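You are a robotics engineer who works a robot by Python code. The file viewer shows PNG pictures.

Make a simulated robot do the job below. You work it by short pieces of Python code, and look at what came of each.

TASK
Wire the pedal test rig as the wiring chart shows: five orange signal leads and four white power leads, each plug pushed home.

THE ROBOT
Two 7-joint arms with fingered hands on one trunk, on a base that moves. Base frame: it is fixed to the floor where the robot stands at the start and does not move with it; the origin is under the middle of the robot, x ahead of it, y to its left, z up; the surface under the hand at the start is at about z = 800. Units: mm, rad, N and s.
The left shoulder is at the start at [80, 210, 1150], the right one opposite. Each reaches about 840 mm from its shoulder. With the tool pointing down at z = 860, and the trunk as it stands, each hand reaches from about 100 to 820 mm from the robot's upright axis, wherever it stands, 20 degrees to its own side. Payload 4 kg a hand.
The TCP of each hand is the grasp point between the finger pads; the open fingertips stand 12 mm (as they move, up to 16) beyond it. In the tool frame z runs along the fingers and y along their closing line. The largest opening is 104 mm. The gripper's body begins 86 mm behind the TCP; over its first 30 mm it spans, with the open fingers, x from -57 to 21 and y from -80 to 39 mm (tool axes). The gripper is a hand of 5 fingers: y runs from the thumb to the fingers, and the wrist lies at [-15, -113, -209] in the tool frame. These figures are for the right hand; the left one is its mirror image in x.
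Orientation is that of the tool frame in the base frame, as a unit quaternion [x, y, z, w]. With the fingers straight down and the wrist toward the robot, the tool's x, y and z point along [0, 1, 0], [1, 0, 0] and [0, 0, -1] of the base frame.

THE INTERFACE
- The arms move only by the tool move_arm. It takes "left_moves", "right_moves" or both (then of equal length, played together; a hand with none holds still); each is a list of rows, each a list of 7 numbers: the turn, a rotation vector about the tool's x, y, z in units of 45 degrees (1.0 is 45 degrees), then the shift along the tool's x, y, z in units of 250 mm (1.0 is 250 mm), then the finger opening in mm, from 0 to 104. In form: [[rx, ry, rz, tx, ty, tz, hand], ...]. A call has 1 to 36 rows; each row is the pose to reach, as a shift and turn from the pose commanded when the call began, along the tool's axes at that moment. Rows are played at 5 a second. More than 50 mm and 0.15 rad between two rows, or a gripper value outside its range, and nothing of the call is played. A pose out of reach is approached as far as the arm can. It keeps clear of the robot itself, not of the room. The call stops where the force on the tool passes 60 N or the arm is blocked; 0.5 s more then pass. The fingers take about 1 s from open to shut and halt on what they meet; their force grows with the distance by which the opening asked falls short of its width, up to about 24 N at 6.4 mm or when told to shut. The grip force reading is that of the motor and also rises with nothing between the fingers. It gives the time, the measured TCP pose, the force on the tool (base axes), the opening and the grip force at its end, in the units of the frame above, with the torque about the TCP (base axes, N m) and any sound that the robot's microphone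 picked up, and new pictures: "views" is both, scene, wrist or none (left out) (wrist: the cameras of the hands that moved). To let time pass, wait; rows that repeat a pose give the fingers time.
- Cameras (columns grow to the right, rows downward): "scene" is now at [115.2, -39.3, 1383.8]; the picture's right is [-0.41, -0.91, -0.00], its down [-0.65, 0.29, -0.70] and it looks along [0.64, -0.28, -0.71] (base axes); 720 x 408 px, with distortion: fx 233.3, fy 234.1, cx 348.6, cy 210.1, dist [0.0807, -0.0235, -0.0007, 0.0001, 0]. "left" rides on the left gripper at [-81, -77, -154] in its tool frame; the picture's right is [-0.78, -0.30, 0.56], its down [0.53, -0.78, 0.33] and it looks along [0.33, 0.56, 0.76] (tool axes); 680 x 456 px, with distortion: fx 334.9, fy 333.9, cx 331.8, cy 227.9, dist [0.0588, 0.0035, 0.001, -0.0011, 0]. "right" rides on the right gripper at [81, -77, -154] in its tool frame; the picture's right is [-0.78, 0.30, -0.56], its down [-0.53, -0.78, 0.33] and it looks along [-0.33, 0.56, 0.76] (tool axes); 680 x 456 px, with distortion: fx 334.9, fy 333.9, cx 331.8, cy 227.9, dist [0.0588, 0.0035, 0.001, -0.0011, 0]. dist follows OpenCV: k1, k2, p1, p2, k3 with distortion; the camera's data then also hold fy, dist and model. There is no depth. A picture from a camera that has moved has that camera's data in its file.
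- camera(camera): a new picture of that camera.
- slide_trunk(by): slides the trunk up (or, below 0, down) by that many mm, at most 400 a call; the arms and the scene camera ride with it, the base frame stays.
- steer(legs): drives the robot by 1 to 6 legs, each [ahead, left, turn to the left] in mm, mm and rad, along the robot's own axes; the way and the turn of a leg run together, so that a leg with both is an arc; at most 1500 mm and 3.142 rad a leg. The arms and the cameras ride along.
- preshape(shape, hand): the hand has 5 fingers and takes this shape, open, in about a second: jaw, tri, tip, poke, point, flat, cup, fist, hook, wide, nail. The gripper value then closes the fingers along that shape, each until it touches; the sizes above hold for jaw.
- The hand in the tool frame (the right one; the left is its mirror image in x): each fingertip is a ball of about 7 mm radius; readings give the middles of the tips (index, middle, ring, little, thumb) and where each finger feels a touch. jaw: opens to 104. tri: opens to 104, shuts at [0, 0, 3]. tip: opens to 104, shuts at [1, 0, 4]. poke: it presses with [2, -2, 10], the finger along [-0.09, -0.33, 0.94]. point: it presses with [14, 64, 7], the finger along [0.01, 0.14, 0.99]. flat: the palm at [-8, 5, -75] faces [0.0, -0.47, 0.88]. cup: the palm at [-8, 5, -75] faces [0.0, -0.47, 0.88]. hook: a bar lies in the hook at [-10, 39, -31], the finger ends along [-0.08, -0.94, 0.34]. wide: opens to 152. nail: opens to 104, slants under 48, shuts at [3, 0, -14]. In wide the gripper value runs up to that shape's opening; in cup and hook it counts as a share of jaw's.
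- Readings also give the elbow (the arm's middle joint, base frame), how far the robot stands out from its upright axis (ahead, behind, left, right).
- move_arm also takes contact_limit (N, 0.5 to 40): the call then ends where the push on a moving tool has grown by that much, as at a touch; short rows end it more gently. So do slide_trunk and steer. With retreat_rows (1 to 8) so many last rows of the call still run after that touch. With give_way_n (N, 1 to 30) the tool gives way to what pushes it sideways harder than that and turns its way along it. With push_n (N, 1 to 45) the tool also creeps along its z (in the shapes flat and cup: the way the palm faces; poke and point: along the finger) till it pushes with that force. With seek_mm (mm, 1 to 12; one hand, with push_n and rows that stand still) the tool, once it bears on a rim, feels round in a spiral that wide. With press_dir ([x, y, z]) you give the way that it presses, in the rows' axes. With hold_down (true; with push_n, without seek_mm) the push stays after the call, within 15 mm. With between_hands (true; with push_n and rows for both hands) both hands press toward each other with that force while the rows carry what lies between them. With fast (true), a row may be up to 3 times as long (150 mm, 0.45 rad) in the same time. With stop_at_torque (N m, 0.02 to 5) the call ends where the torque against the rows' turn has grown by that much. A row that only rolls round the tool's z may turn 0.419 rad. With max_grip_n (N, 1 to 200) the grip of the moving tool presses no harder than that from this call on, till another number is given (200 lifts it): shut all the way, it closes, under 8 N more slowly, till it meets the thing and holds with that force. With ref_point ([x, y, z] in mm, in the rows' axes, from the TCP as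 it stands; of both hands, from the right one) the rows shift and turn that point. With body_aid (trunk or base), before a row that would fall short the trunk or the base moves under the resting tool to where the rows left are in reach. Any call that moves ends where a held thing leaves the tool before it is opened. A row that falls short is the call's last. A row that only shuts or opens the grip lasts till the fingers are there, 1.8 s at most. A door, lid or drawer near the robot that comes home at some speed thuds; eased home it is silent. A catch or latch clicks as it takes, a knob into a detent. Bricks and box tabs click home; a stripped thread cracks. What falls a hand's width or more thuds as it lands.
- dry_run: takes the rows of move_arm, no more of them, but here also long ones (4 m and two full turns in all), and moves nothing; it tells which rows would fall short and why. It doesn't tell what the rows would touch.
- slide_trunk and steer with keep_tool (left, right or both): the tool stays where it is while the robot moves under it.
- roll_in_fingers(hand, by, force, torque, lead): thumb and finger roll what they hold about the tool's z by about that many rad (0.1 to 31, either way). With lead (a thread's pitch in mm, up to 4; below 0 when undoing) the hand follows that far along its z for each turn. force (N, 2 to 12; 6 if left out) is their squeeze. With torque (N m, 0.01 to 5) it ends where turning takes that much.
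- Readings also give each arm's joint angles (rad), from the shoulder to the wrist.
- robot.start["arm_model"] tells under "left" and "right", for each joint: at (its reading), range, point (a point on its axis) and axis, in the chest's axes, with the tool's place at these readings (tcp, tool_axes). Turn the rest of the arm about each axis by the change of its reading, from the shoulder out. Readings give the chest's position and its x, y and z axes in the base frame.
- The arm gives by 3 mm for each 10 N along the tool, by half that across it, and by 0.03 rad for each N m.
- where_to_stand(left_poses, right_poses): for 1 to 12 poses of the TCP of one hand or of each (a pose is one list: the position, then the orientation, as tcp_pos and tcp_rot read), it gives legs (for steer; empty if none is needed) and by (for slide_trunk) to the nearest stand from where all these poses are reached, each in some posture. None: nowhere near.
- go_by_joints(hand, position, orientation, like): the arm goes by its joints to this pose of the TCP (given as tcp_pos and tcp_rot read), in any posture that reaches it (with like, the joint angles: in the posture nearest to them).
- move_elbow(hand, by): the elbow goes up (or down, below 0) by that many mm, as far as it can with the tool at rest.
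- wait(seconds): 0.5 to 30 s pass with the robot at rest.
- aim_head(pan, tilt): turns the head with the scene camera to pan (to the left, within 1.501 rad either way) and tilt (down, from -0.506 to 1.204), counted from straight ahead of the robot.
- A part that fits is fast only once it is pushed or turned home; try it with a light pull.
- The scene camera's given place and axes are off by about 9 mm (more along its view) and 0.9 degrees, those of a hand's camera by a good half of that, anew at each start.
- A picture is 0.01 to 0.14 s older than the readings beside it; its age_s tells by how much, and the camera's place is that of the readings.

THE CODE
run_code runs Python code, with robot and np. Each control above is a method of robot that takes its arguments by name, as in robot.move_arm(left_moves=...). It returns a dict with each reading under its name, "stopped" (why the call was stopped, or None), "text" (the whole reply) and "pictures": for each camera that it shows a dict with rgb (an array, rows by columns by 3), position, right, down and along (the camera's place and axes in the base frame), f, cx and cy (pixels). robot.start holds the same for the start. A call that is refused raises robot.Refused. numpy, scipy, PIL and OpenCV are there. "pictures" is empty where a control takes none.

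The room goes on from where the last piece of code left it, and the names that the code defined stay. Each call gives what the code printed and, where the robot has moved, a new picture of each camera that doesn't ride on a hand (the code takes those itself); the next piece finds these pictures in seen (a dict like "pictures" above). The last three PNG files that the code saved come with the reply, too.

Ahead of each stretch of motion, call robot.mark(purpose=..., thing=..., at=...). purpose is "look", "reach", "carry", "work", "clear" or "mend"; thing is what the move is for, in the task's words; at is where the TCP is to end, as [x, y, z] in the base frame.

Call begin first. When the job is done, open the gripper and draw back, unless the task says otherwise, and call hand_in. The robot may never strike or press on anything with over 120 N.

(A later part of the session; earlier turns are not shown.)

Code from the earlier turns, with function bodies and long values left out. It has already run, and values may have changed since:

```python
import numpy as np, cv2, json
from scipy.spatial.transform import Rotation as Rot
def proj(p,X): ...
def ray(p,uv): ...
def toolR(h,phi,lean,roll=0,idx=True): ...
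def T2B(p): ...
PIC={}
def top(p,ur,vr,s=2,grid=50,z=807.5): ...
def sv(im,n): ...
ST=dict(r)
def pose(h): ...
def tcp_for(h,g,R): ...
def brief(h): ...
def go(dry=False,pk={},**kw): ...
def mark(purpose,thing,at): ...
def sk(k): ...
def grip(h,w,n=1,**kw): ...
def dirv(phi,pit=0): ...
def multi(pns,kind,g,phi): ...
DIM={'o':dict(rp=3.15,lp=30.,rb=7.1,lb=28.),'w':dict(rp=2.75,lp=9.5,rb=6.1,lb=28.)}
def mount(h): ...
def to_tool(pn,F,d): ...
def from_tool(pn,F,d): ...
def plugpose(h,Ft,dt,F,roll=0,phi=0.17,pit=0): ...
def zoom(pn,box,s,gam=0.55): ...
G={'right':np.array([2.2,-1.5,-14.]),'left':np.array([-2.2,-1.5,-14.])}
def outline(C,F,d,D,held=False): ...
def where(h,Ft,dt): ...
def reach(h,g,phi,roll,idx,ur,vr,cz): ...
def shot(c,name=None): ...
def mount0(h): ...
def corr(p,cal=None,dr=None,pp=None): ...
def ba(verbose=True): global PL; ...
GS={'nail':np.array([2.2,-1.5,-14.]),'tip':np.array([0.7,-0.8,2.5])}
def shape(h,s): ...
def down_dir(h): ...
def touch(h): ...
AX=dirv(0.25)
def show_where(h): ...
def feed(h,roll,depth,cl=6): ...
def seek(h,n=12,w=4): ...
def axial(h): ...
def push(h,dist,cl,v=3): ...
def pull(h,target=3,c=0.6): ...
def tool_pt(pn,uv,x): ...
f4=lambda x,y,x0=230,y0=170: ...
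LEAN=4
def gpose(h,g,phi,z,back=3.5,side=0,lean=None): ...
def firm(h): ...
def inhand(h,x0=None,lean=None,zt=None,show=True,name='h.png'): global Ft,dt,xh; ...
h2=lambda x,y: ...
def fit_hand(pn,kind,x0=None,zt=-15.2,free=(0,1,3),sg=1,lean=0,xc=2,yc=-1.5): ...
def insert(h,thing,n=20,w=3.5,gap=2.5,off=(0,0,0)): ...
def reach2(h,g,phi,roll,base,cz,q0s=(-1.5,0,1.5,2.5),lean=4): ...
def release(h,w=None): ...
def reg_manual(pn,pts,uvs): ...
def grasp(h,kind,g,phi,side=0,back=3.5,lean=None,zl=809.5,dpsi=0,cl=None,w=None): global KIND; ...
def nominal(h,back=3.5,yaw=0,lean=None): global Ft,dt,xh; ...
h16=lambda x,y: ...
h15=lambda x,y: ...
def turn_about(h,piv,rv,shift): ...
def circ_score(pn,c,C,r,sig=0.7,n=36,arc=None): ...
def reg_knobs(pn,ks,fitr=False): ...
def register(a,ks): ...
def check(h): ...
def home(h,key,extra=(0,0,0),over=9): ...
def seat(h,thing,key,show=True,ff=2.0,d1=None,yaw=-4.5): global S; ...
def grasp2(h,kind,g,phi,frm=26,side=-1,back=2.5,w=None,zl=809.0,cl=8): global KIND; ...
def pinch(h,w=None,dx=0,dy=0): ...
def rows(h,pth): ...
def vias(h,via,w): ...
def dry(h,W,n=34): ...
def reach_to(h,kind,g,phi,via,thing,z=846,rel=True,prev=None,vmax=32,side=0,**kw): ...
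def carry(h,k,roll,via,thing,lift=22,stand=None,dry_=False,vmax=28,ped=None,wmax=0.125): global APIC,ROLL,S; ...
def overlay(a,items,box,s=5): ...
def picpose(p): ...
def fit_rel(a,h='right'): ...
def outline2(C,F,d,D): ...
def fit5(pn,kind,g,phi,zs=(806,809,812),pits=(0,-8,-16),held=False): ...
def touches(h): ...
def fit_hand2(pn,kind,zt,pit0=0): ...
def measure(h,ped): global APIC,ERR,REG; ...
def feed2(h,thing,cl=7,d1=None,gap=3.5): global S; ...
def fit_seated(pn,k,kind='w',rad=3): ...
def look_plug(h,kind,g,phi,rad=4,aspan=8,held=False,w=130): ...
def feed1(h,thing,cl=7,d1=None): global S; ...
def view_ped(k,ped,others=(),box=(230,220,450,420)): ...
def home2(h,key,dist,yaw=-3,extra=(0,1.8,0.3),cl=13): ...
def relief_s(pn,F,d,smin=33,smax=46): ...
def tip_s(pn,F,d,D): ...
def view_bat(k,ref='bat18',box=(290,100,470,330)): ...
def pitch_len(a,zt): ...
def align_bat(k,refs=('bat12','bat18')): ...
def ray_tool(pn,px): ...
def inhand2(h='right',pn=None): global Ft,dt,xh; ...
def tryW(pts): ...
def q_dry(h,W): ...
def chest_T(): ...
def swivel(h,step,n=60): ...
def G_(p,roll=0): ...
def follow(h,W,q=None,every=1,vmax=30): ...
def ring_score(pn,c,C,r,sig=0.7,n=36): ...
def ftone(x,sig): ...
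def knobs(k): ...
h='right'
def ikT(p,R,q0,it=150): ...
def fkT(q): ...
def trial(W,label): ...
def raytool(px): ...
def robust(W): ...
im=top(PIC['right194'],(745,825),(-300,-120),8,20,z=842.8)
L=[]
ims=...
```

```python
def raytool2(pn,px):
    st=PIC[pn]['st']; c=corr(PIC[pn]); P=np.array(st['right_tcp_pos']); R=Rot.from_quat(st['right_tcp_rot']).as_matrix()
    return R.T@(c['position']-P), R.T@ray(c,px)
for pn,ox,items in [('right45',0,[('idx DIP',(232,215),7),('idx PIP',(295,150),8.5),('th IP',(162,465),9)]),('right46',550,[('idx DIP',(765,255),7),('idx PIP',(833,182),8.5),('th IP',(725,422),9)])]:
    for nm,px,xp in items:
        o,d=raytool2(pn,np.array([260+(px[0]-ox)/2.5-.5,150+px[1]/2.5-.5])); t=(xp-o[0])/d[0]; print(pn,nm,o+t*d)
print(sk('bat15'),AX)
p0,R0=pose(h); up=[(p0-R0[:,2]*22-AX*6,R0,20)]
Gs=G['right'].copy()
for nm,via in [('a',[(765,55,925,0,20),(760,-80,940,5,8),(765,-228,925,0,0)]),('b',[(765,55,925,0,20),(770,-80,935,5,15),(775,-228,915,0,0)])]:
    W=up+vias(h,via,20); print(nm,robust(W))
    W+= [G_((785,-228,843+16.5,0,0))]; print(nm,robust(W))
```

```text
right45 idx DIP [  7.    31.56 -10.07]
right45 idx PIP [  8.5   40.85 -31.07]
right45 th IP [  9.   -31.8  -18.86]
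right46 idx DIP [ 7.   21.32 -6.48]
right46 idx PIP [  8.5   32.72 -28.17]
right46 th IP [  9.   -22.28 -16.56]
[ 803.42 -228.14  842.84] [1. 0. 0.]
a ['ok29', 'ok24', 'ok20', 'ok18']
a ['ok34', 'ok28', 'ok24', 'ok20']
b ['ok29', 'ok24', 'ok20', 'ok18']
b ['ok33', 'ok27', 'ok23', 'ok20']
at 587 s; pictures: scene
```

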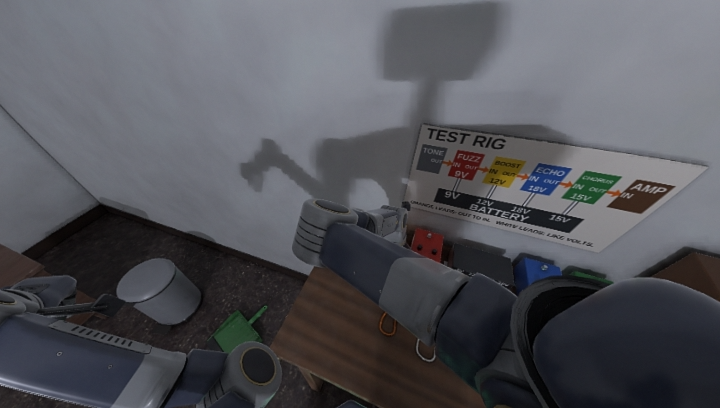

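```python
W=up+vias(h,[(762,30,930,0,16)],20)
mark("clear","plug in Boost OUT",W[-1][0])
up=[release(h)]
W=up+vias(h,[(762,30,930,0,16)],20)
r=go(right=W,pk=dict(vmax=26))
mark("mend","white plug in Battery 15V (skewed earlier by my finger)",tcp_for(h,[785,-229,843+16.5],toolR(h,0,LEAN)))
shape(h,'tip'); brief(h); print(ST['right_fingertips'])
via=[(765,-90,922,5,10),(778,-222,895,0,0),(784,-229.5,868,0,0)]
W=vias(h,via,19); print(robust(W)); print(robust(W+[G_((785,-229.5,842,0,0)),G_((795,-228,842,0,0))]))
a=shot(h); sv(zoom(a,(0,0,680,456),2,0.7),'r.png')
```

```text
right t 589.4 G [783.54  62.28 842.84] F [-0.15  0.68 -0.3 ] M [ 0.   -0.02 -0.04] w 20.7 gf 0.0 q [-0.326, 1.346, 2.159, 1.274, -1.763, -0.869, 1.621] stop None
   >> left_mean force: [-0.07, -0.03, -0.11] | right_mean force: [0.76, -0.26, 0.08] | right joints allow a turn about the tool's z of: [1.92, -0.524]
   tips [[2.6, 18.1, -13.5], [3.5, -17.7, -14.9]]
right t 590.9 G [760.12  30.26 929.79] F [ 0.31 -0.03 -0.1 ] M [-0.02 -0.01  0.02] w 20.5 gf 0.1 q [-0.48, 1.491, 2.037, 1.543, -1.894, -0.969, 1.496] stop None
   >> right joints allow a turn about the tool's z of: [2.094, -0.524]
right t 591.8 G [758.92  33.98 913.57] F [ 0.04 -0.2  -0.2 ] M [ 0.01 -0.02 -0.01] w 92.7 gf 0.1 q [-0.478, 1.491, 2.037, 1.543, -1.894, -0.969, 1.496] stop None
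[[-0.4, 55.8, 3.0], [-7.4, -3.1, -46.2], [-25.1, -6.8, -55.6], [-37.2, -7.9, -61.5], [1.9, -57.4, 2.9]]
['ok21', 'ok17', 'ok15', 'ok13']
['ok24', 'ok19', 'ok16', 'ok14']
at 592 s; pictures: scene, r.png
```

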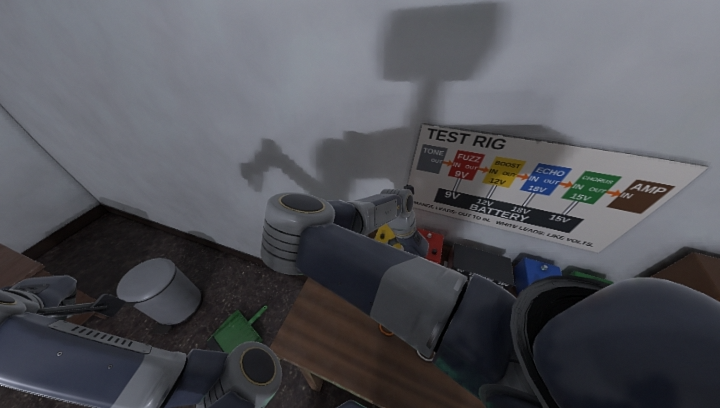

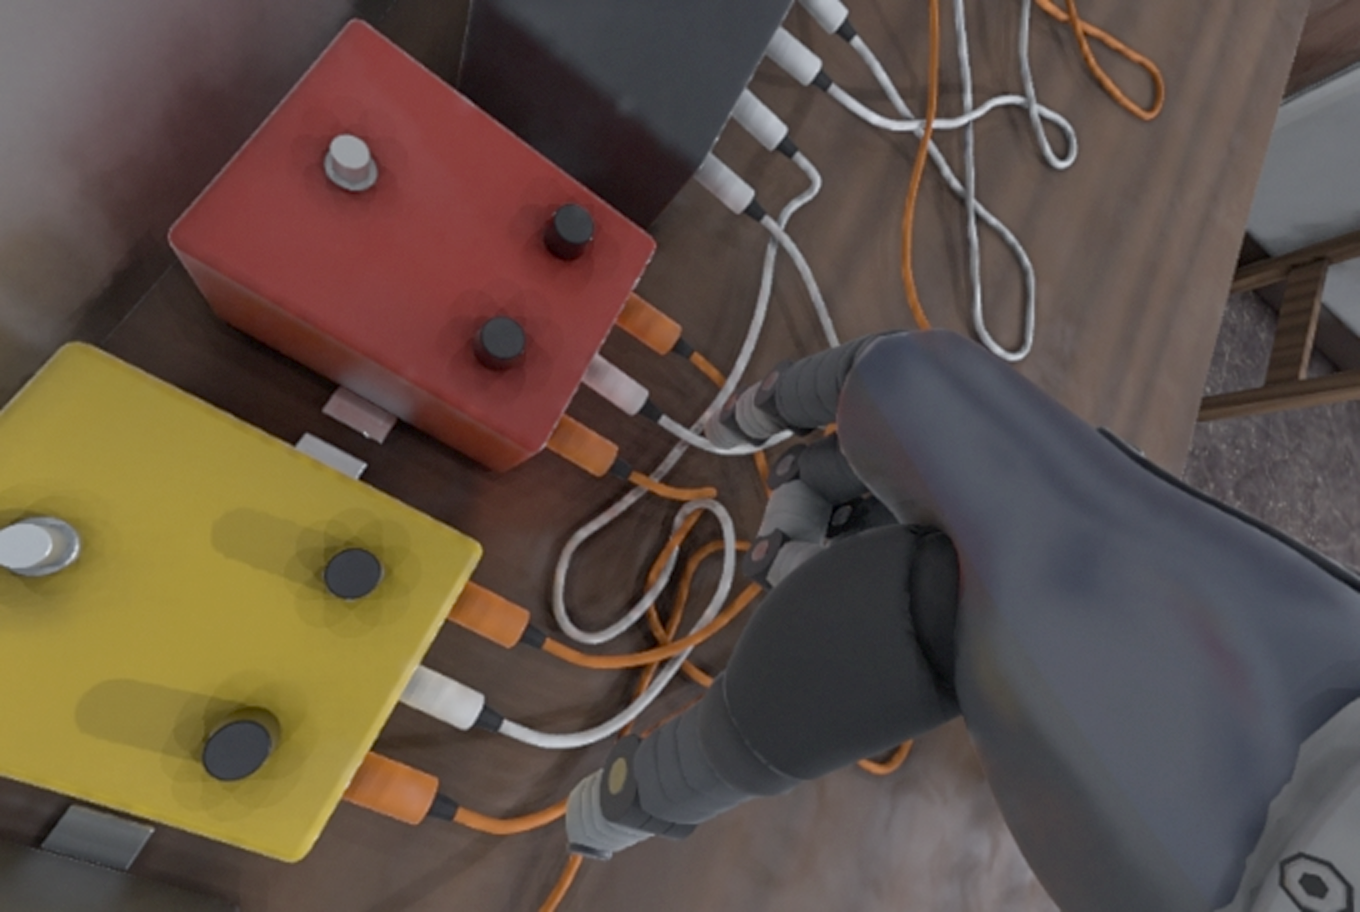

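```python
via=[(765,-90,918,5,10),(776,-220,895,0,0),(782,-229.5,868,0,0)]
W=vias(h,via,19); r=go(right=W,pk=dict(vmax=24,wmax=0.115),dry=True)
if 'every row is in reach' in r['text']:
    r=go(right=W,pk=dict(vmax=24,wmax=0.115)); print(np.array(ST['right_fingertips'])[[0,4]])
    a=shot(h); print('off',fit_rel(a))
    for k in ['bat12','bat15','bat18']:
        x,s,e2,los=fit_seated(a,k,rad=4); print(k,x,s,e2)
    sv(zoom(a,(230,170,450,400),5,0.7),'r.png')
    im=top(PIC[a],(735,815),(-290,-165),8,20,z=842.8); sv((255*(im/255.)**0.75).astype(np.uint8),'t.png')
```

```text
14 rows; every row is in reach
right fingertips at the last pose, as now bent (base frame): [[701.0, -448.0, 869.0], [704.0, -385.0, 918.0], [688.0, -377.0, 925.0], [676.0, -373.0, 931.0], [727.0, -332.0, 869.0]]
right t 595.3 G [ 782.23 -231.64  866.95] F [ 0.87  0.7  -0.4 ] M [ 0.07 -0.03  0.02] w 17.1 gf 0.1 q [0.007, 1.222, 2.025, 1.511, -1.803, -0.651, 1.096] stop None
   >> right joints allow a turn about the tool's z of: [2.269, -0.175]
[[  0.5  16.8   3.1]
 [ -0.4 -17.8   2.1]]
off [-0.27 -0.13  1.16]
bat12 [-0.25  1.68] 0.6099027426276015 [-0.    0.99 -0.17]
bat15 [ 0.73 -1.72] 0.4422707539298747 [-0.    0.93 -0.36]
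bat18 [2.3  0.51] 0.4602391394224732 [-0.    0.86 -0.51]
at 595 s; pictures: scene, r.png, t.png
```

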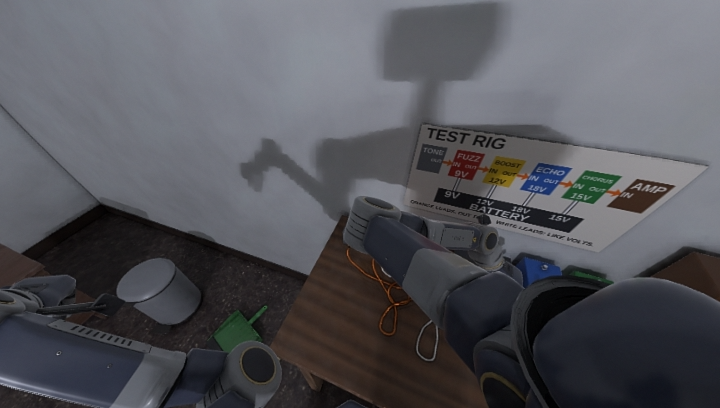

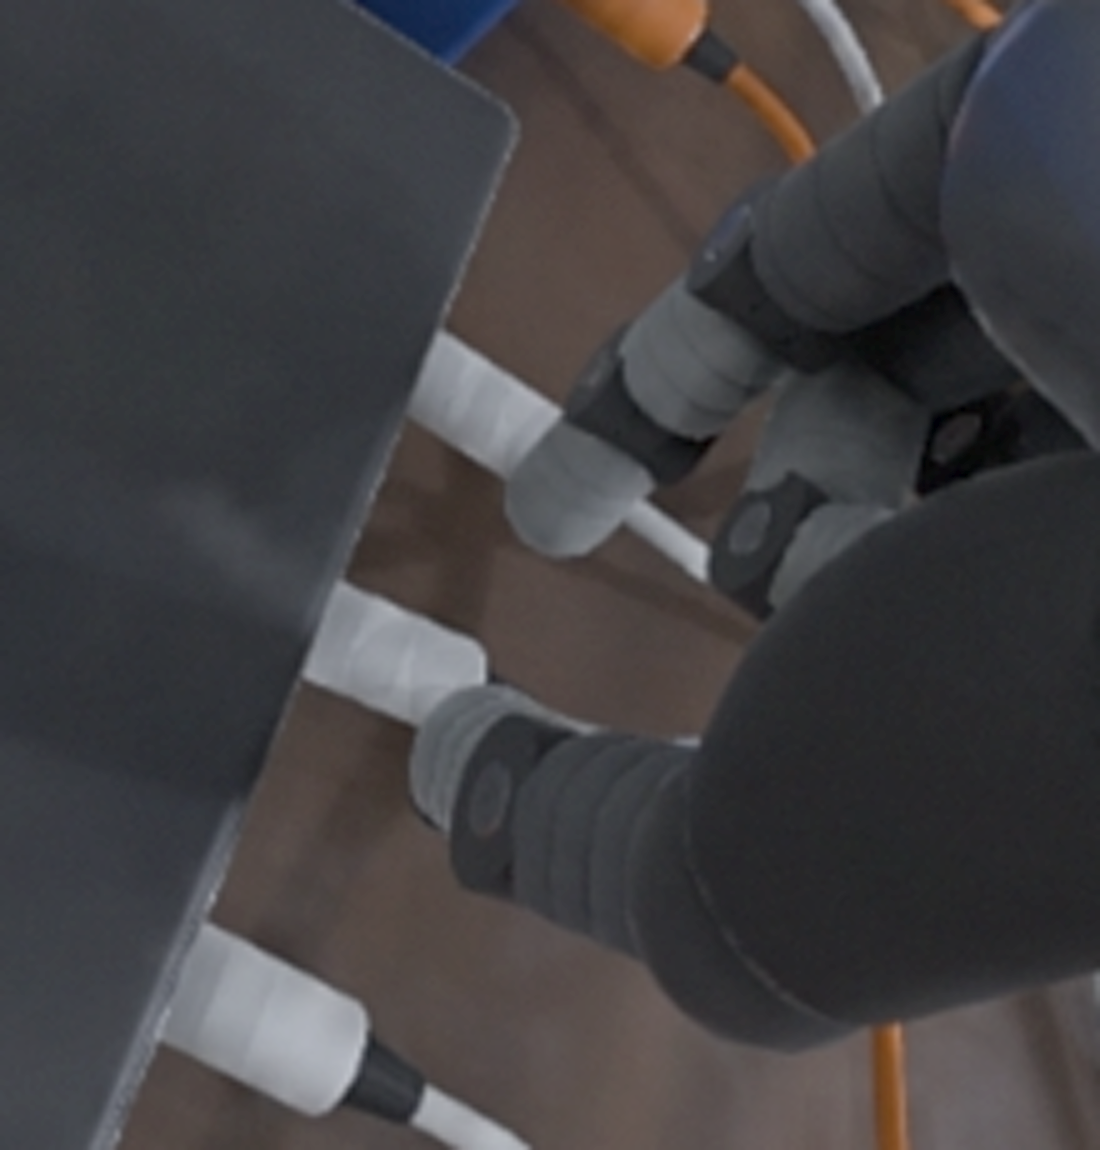

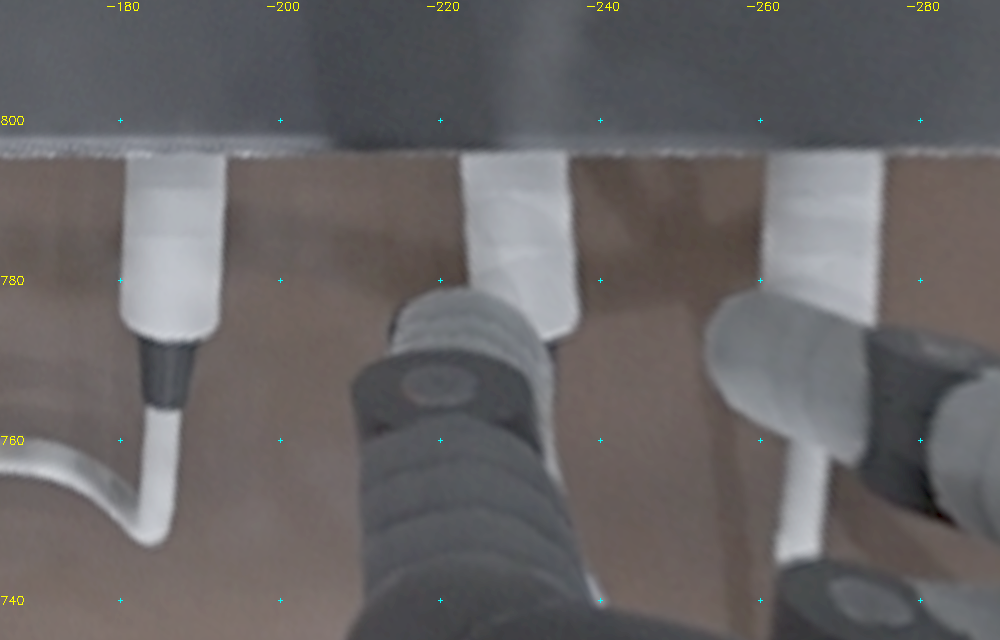

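```python
p0,R0=pose(h); KIND='w'
W=[(p0+[1.5,2.3,-10],R0,19),(p0+[2.2,2.3,-24.7],R0,19)]
r=go(right=W,pk=dict(vmax=7),contact_limit=4); print(touch(h))
a=shot(h); print('off',fit_rel(a)); sv(zoom(a,(230,170,450,400),5,0.7),'r.png')
for k in ['bat12','bat15','bat18']:
    x,s,e2,los=fit_seated(a,k,rad=4); print(k,x,s,e2)
```

```text
right t 596.8 G [ 783.07 -227.97  843.25] F [-0.15 -0.24 -0.3 ] M [-0.04  0.   -0.03] w 17.1 gf 0.1 q [0.01, 1.168, 2.04, 1.443, -1.817, -0.639, 1.169] stop None
   >> right joints allow a turn about the tool's z of: [2.094, -0.175]
[]
off [ 0.5  -0.55  1.03]
bat12 [0.1  0.97] 0.5892868819428541 [-0.    0.98 -0.21]
bat15 [ 0.46 -2.08] 0.5554935840912849 [-0.    0.91 -0.42]
bat18 [5.43 0.13] 0.3027237016874446 [-0.    0.82 -0.58]
at 597 s; pictures: scene, r.png
```

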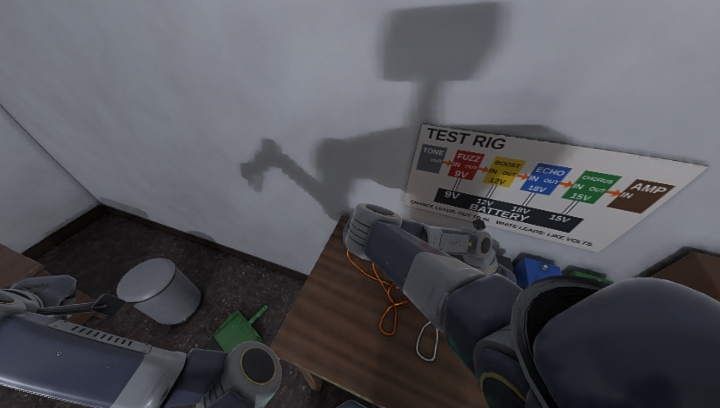

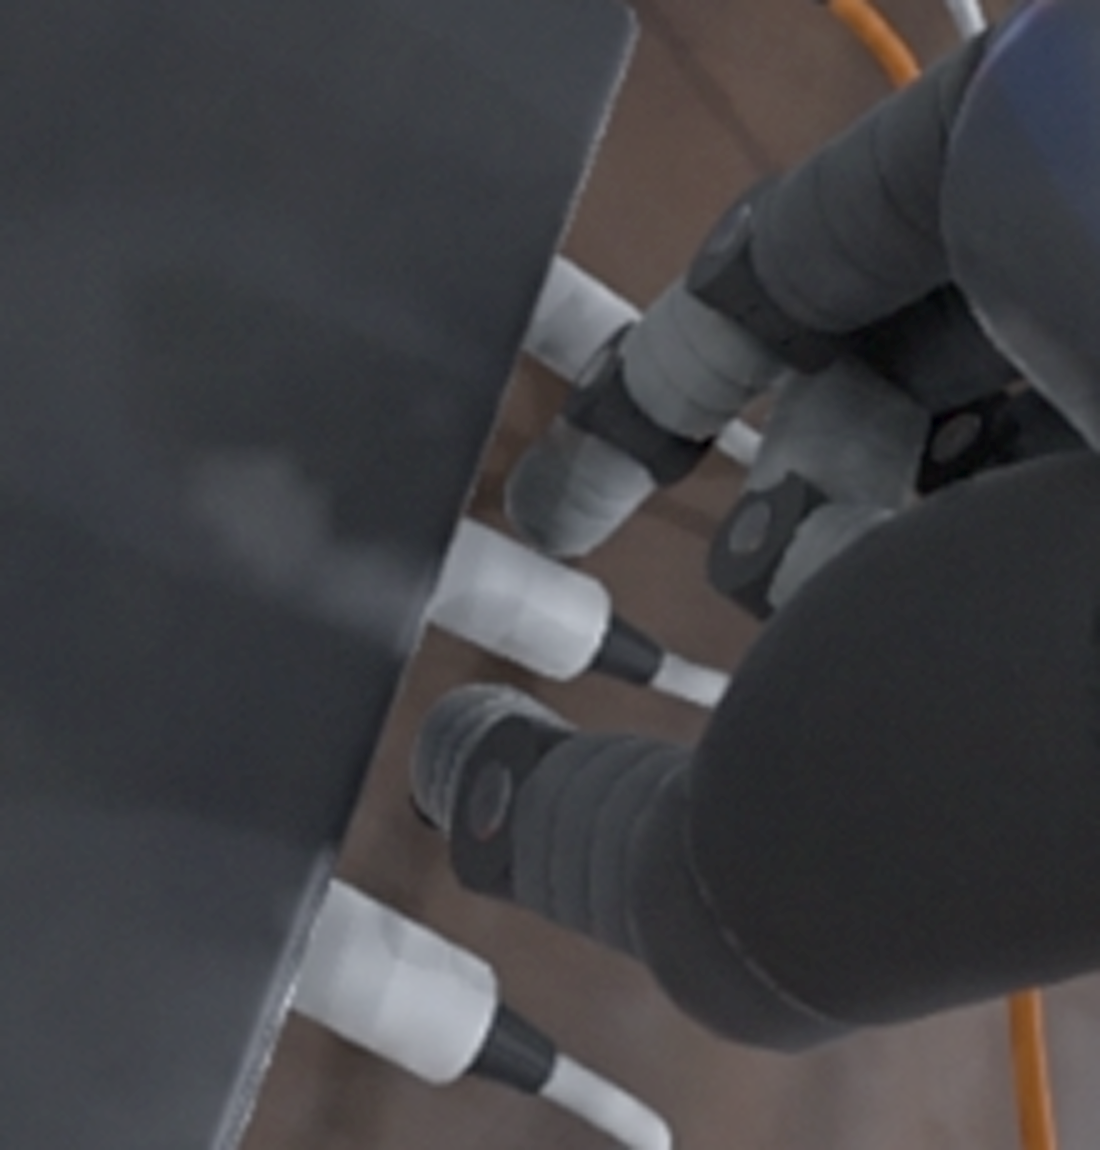

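```python
r=grip(h,0,1,max_grip_n=8); print(touch(h))
a=shot(h); print('off',fit_rel(a)); sv(zoom(a,(230,170,450,400),5,0.7),'r.png')
for k in ['bat12','bat15']:
    x,s,e2,los=fit_seated(a,k,rad=4); print(k,x,s,e2)
```

```text
right t 598.1 G [ 782.43 -228.32  842.95] F [-0.76 -1.7  -0.3 ] M [-0.    0.02  0.  ] w 7.1 gf 8.2 q [0.012, 1.166, 2.039, 1.442, -1.817, -0.641, 1.169] stop None
   >> left_mean force: [0.22, 0.03, -0.08] | right_mean force: [-0.36, -0.75, 0.0] | right_touch: [[1.0, 5.3, 4.0], -, -, -, [-0.1, -6.9, 2.5]] | right joints allow a turn about the tool's z of: [2.094, -0.175]
   tips [[0.3, 8.9, 3.9], [0.0, -13.5, 2.9]]
['right_touch: [[1.0, 5.3, 4.0], -, -, -, [-0.1, -6.9, 2.5]]']
off [ 1.4  -0.76  1.38]
bat12 [0.06 0.98] 0.6128020854854312 [-0.    0.98 -0.21]
bat15 [-0.14 -0.38] 0.3915653495335985 [-0.    0.91 -0.41]
at 598 s; pictures: scene, r.png
```

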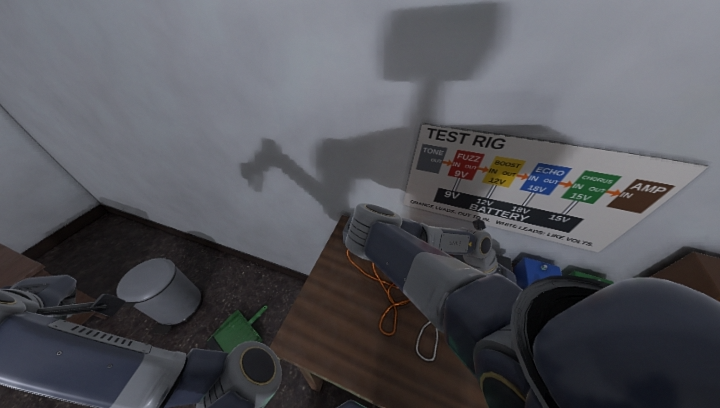

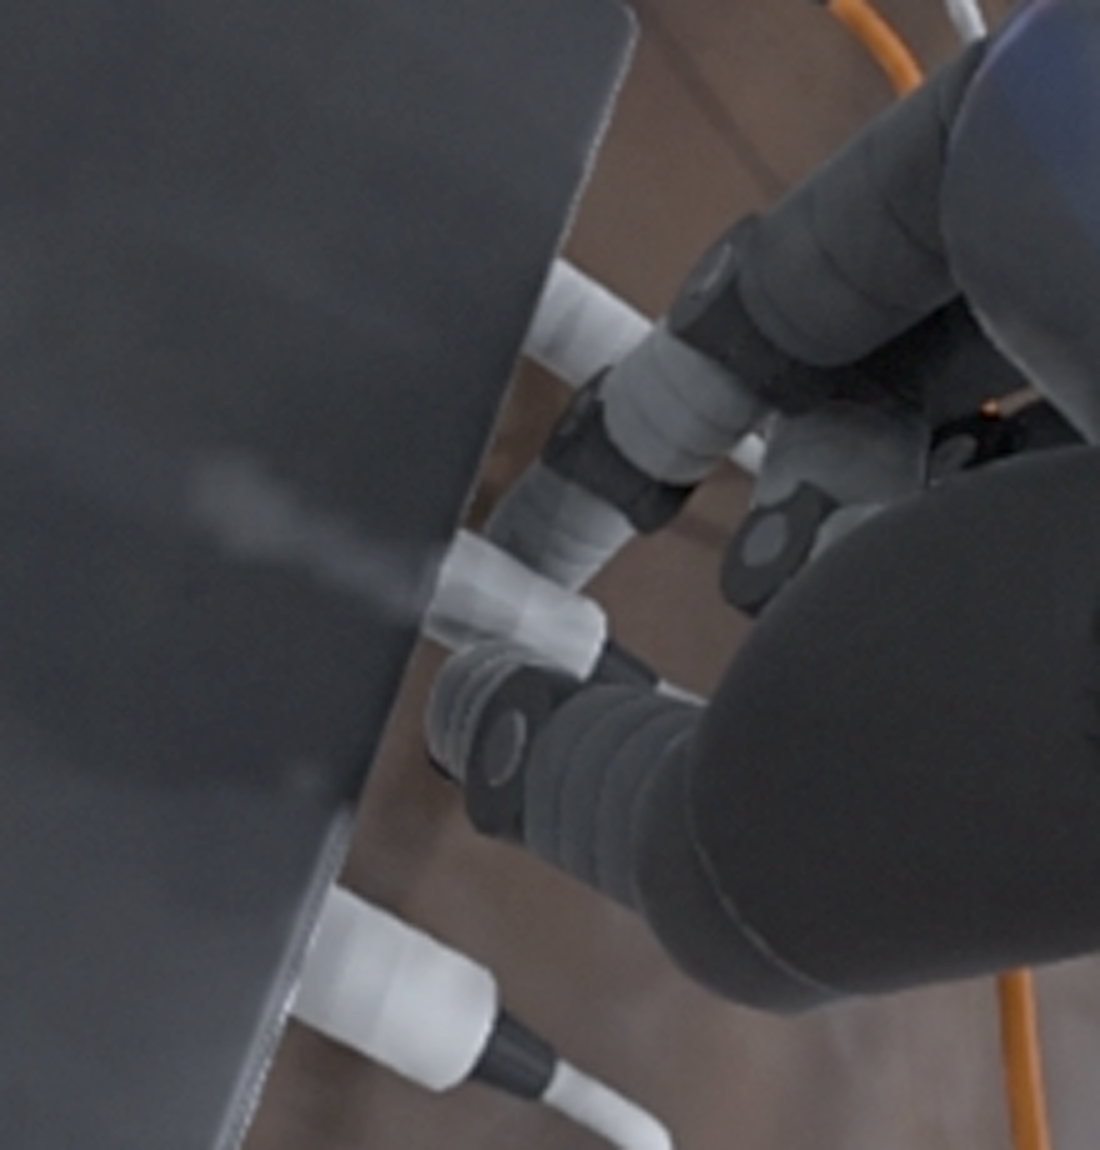

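```python
r=grip(h,0,1,max_grip_n=200); print(touch(h))
p0,R0=pose(h)
r=go(right=[(p0+[7,0.4,0],R0,0)],pk=dict(vmax=2.5),contact_limit=12); print('snap' in r['text'])
a=shot(h); print('off',fit_rel(a)); sv(zoom(a,(230,170,450,400),5,0.7),'r.png')
for k in ['bat12','bat15']:
    x,s,e2,los=fit_seated(a,k,rad=4); print(k,x,s,e2)
```

```text
right t 598.8 G [ 782.41 -228.22  843.35] F [-1.6  -2.08  0.4 ] M [-0.04 -0.01 -0.05] w 3.8 gf 24.1 q [0.012, 1.168, 2.039, 1.442, -1.819, -0.641, 1.171] stop None
   >> left_mean force: [0.07, 0.01, -0.28] | right_mean force: [-0.98, -0.74, 0.68] | right_touch: [[0.5, 5.1, 4.3], -, -, -, [-0.5, -7.2, 4.1]] | right joints allow a turn about the tool's z of: [2.094, -0.175]
   tips [[1.0, 8.0, 3.9], [-0.4, -10.5, 3.9]]
['right_touch: [[0.5, 5.1, 4.3], -, -, -, [-0.5, -7.2, 4.1]]']
right t 600.0 G [ 785.51 -228.88  843.94] F [-7.73 -3.51 -0.6 ] M [-0.02  0.02 -0.01] w 2.9 gf 24.1 q [0.019, 1.161, 2.023, 1.422, -1.831, -0.663, 1.187] stop None
   >> right_touch: [[1.2, 5.5, 5.0], -, -, -, [-0.8, -5.8, 3.6]] | right joints allow a turn about the tool's z of: [2.094, -0.175]
False
off [ 0.96 -0.29  0.66]
bat12 [1.26 1.22] 0.5892958614479002 [-0.    0.98 -0.21]
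bat15 [ 2.06 -0.72] 0.3228956150787392 [-0.    0.91 -0.42]
at 600 s; pictures: scene, r.png
```

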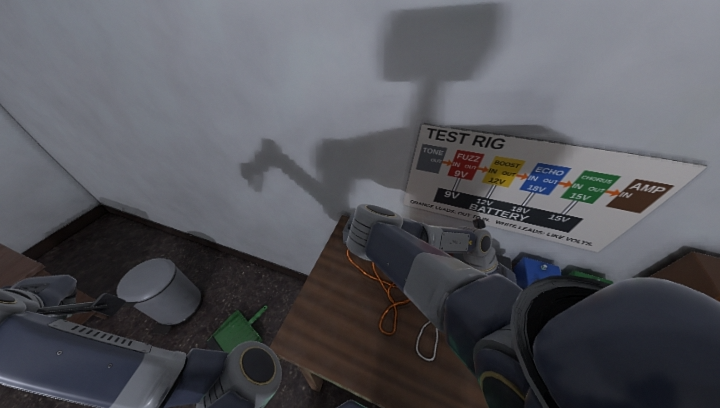

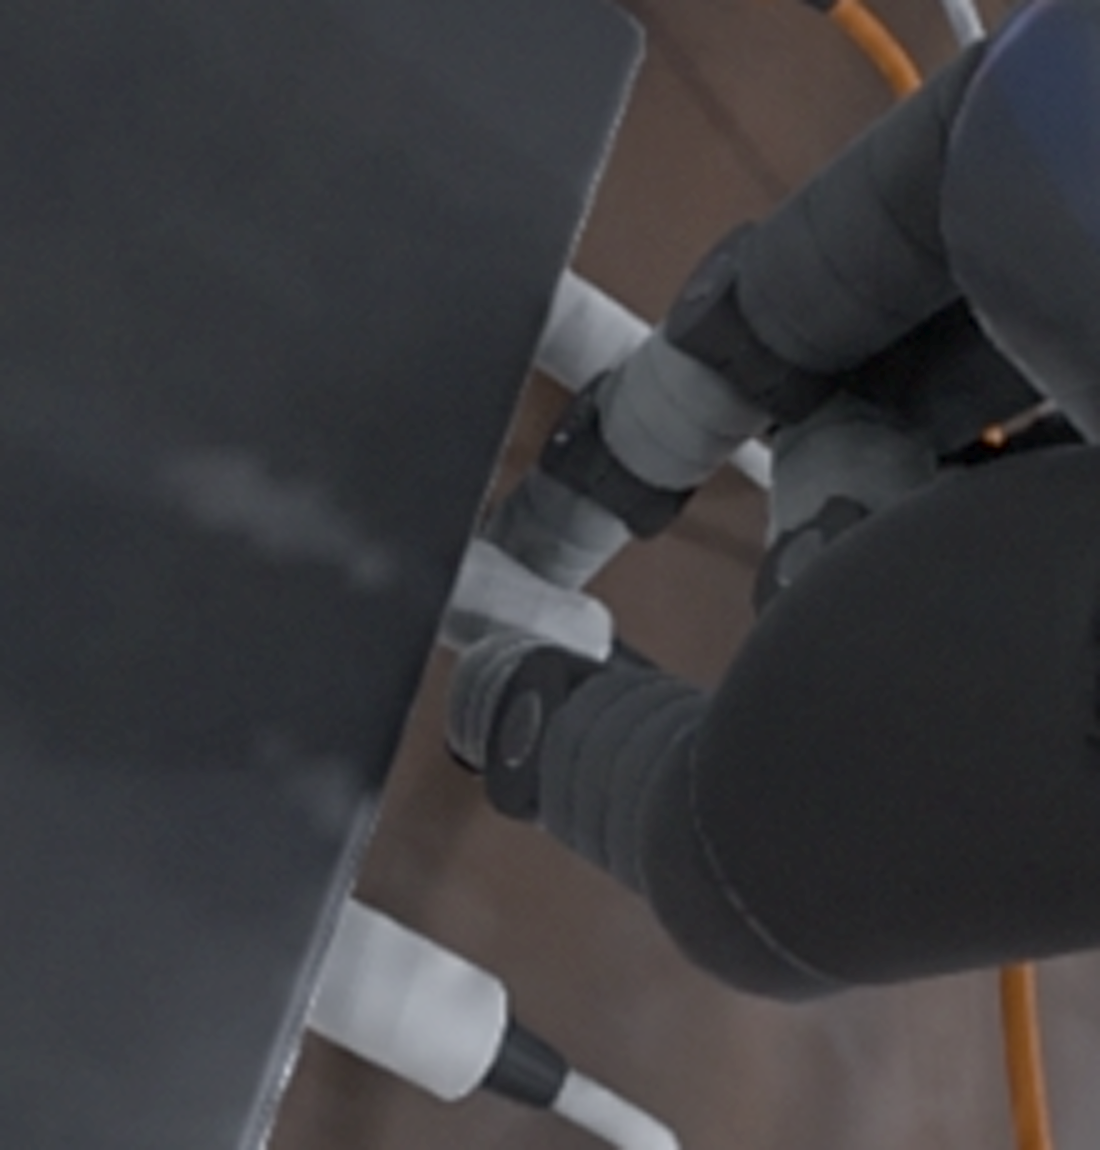

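```python
p0,R0=pose(h)
r=go(right=[(p0+[6.5,-0.5,0],R0,0)],pk=dict(vmax=2.5),contact_limit=8); print('snap' in r['text'])
a=shot(h); print('off',fit_rel(a)); sv(zoom(a,(230,170,450,400),5,0.7),'r.png')
for k in ['bat12','bat15']:
    x,s,e2,los=fit_seated(a,k,rad=4); print(k,x,s,e2)
```

```text
right t 601.8 G [ 785.74 -229.03  844.04] F [-5.13 -1.83  0.1 ] M [-0.03  0.01  0.01] w 2.8 gf 23.6 q [0.021, 1.159, 2.018, 1.422, -1.824, -0.67, 1.176] stop stopped in row 5 (right hand): the force on the tool changed by as much as was asked; the commanded pose now lies on the row's line, as far along as the tool got
   >> right_touch: [[0.2, 4.7, 4.5], -, -, -, [-1.0, -6.8, 4.2]] | right joints allow a turn about the tool's z of: [2.094, -0.175] | stopped in row 5 (right hand): the force on the tool changed by as much as was asked; the commanded pose now lies on the row's line, as far along as the tool got
False
off [-0.41  1.11  0.83]
bat12 [-0.6   2.46] 0.5910876191634458 [-0.    0.98 -0.21]
bat15 [0.74 0.35] 0.2961704421568638 [-0.    0.91 -0.42]
at 602 s; pictures: scene, r.png
```

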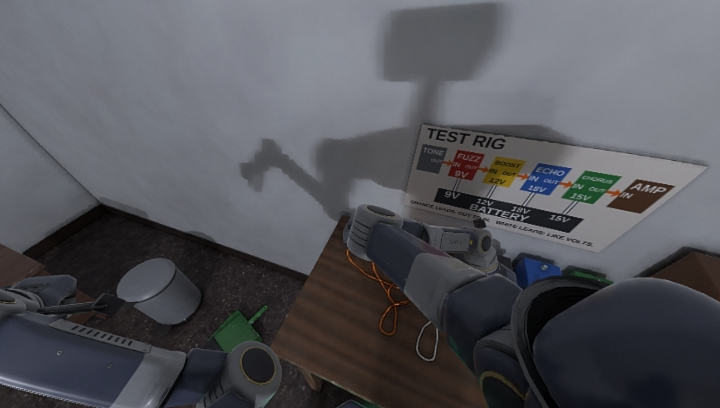

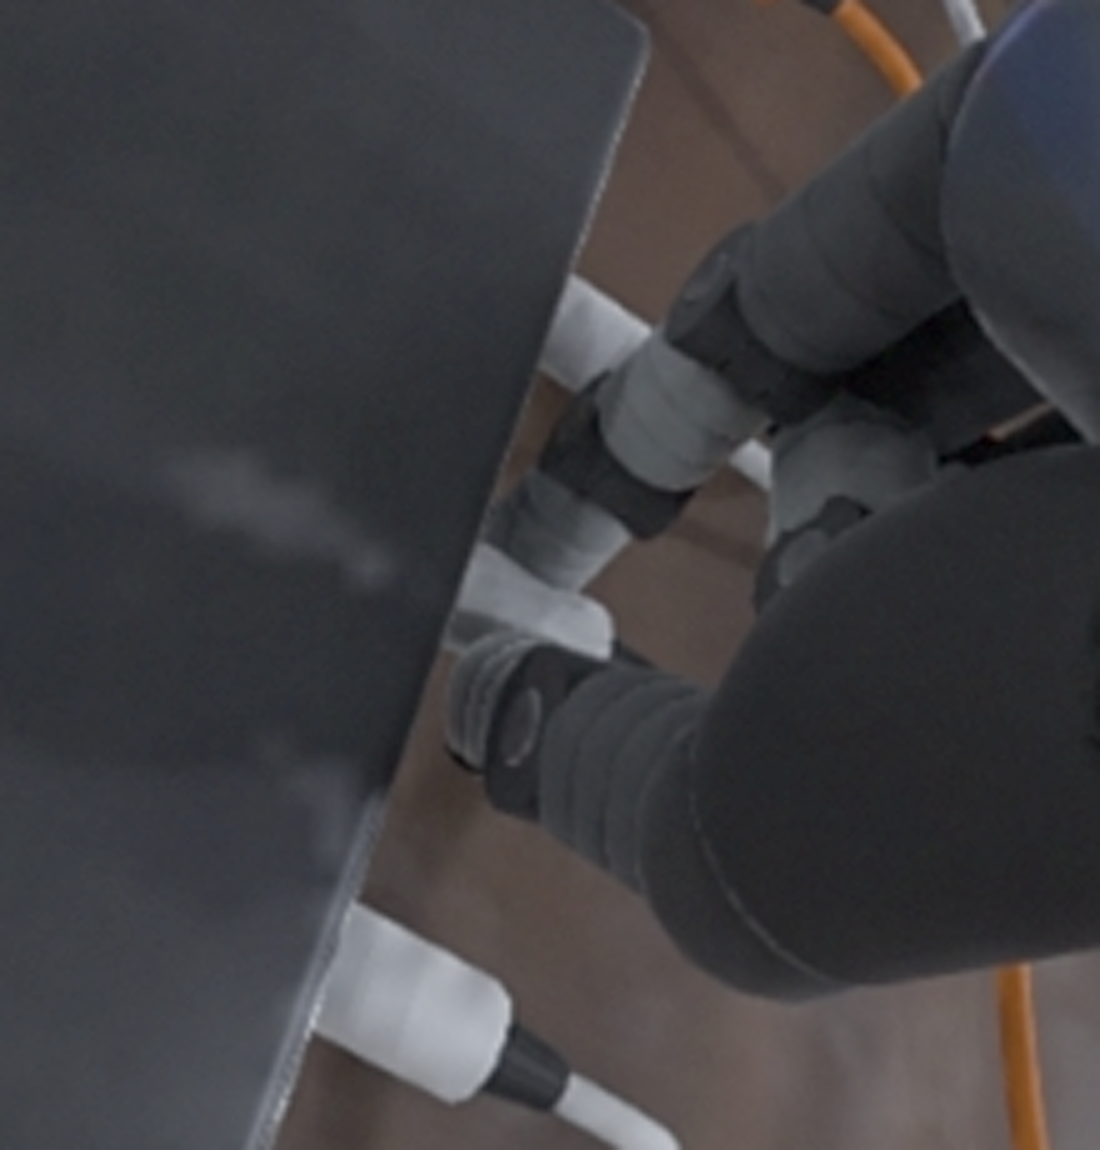

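```python
p0,R0=pose(h)
r=go(right=[(p0+[-6.5,0,0],R0,0)],pk=dict(vmax=3.5))
a=shot(h); print('off',fit_rel(a)); sv(zoom(a,(230,170,450,400),5,0.7),'r.png')
for k in ['bat12','bat15']:
    x,s,e2,los=fit_seated(a,k,rad=4); print(k,x,s,e2)
```

```text
right t 603.3 G [ 783.34 -227.31  845.65] F [ 2.34 -1.85  0.1 ] M [-0.02  0.02  0.02] w 2.9 gf 23.8 q [-0.002, 1.159, 2.032, 1.45, -1.801, -0.644, 1.161] stop None
   >> right_touch: [[0.9, 5.1, 4.6], -, -, -, [0.9, -6.7, 5.4]] | right joints allow a turn about the tool's z of: [2.094, -0.175]
off [ 1.87 -0.72 -1.27]
bat12 [1.94 0.93] 0.5786199043067581 [-0.    0.97 -0.22]
bat15 [2.86 0.92] 0.2789925122147045 [-0.    0.9  -0.43]
at 603 s; pictures: scene, r.png
```

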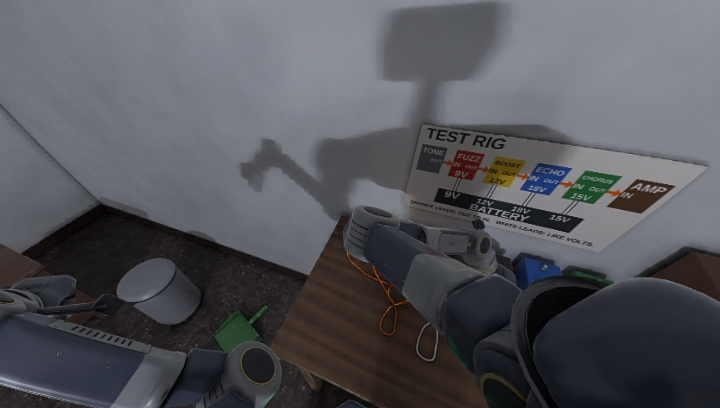

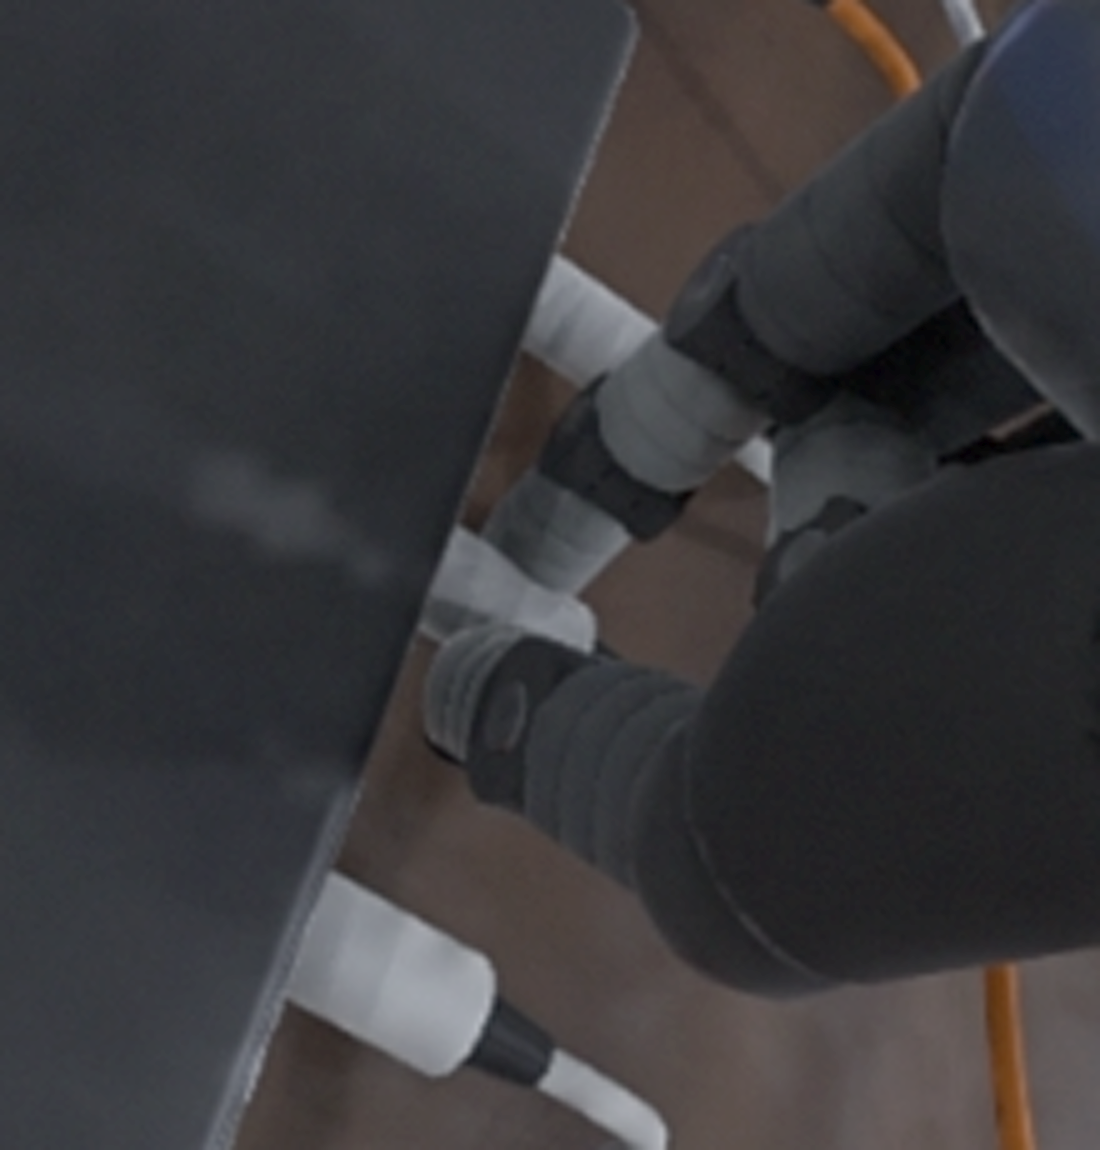

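```python
mark("clear","white plug in Battery 15V",pose(h)[0]+[-10,0,60])
r=grip(h,19)
a=shot(h); print('off',fit_rel(a)); sv(zoom(a,(230,170,450,400),5,0.7),'r.png')
for k in ['bat12','bat15']:
    x,s,e2,los=fit_seated(a,k,rad=4); print(k,x,s,e2)
im=top(PIC[a],(735,815),(-290,-165),8,20,z=842.8); sv((255*(im/255.)**0.75).astype(np.uint8),'t.png')
```

```text
right t 604.8 G [ 781.21 -227.87  844.85] F [-0.26  0.25  0.1 ] M [0. 0. 0.] w 20.6 gf 0.0 q [-0.003, 1.159, 2.033, 1.452, -1.801, -0.646, 1.161] stop None
   >> left_mean force: [0.01, 0.06, -0.06] | right_mean force: [0.62, -0.6, 0.27] | right joints allow a turn about the tool's z of: [2.094, -0.175]
   tips [[0.1, 17.3, 4.1], [-0.1, -16.6, 2.1]]
off [ 0.97 -0.37  0.31]
bat12 [0.52 0.66] 0.5850986867606092 [-0.    0.98 -0.22]
bat15 [0.97 0.39] 0.546372478642976 [-0.    0.91 -0.42]
at 605 s; pictures: scene, r.png, t.png
```

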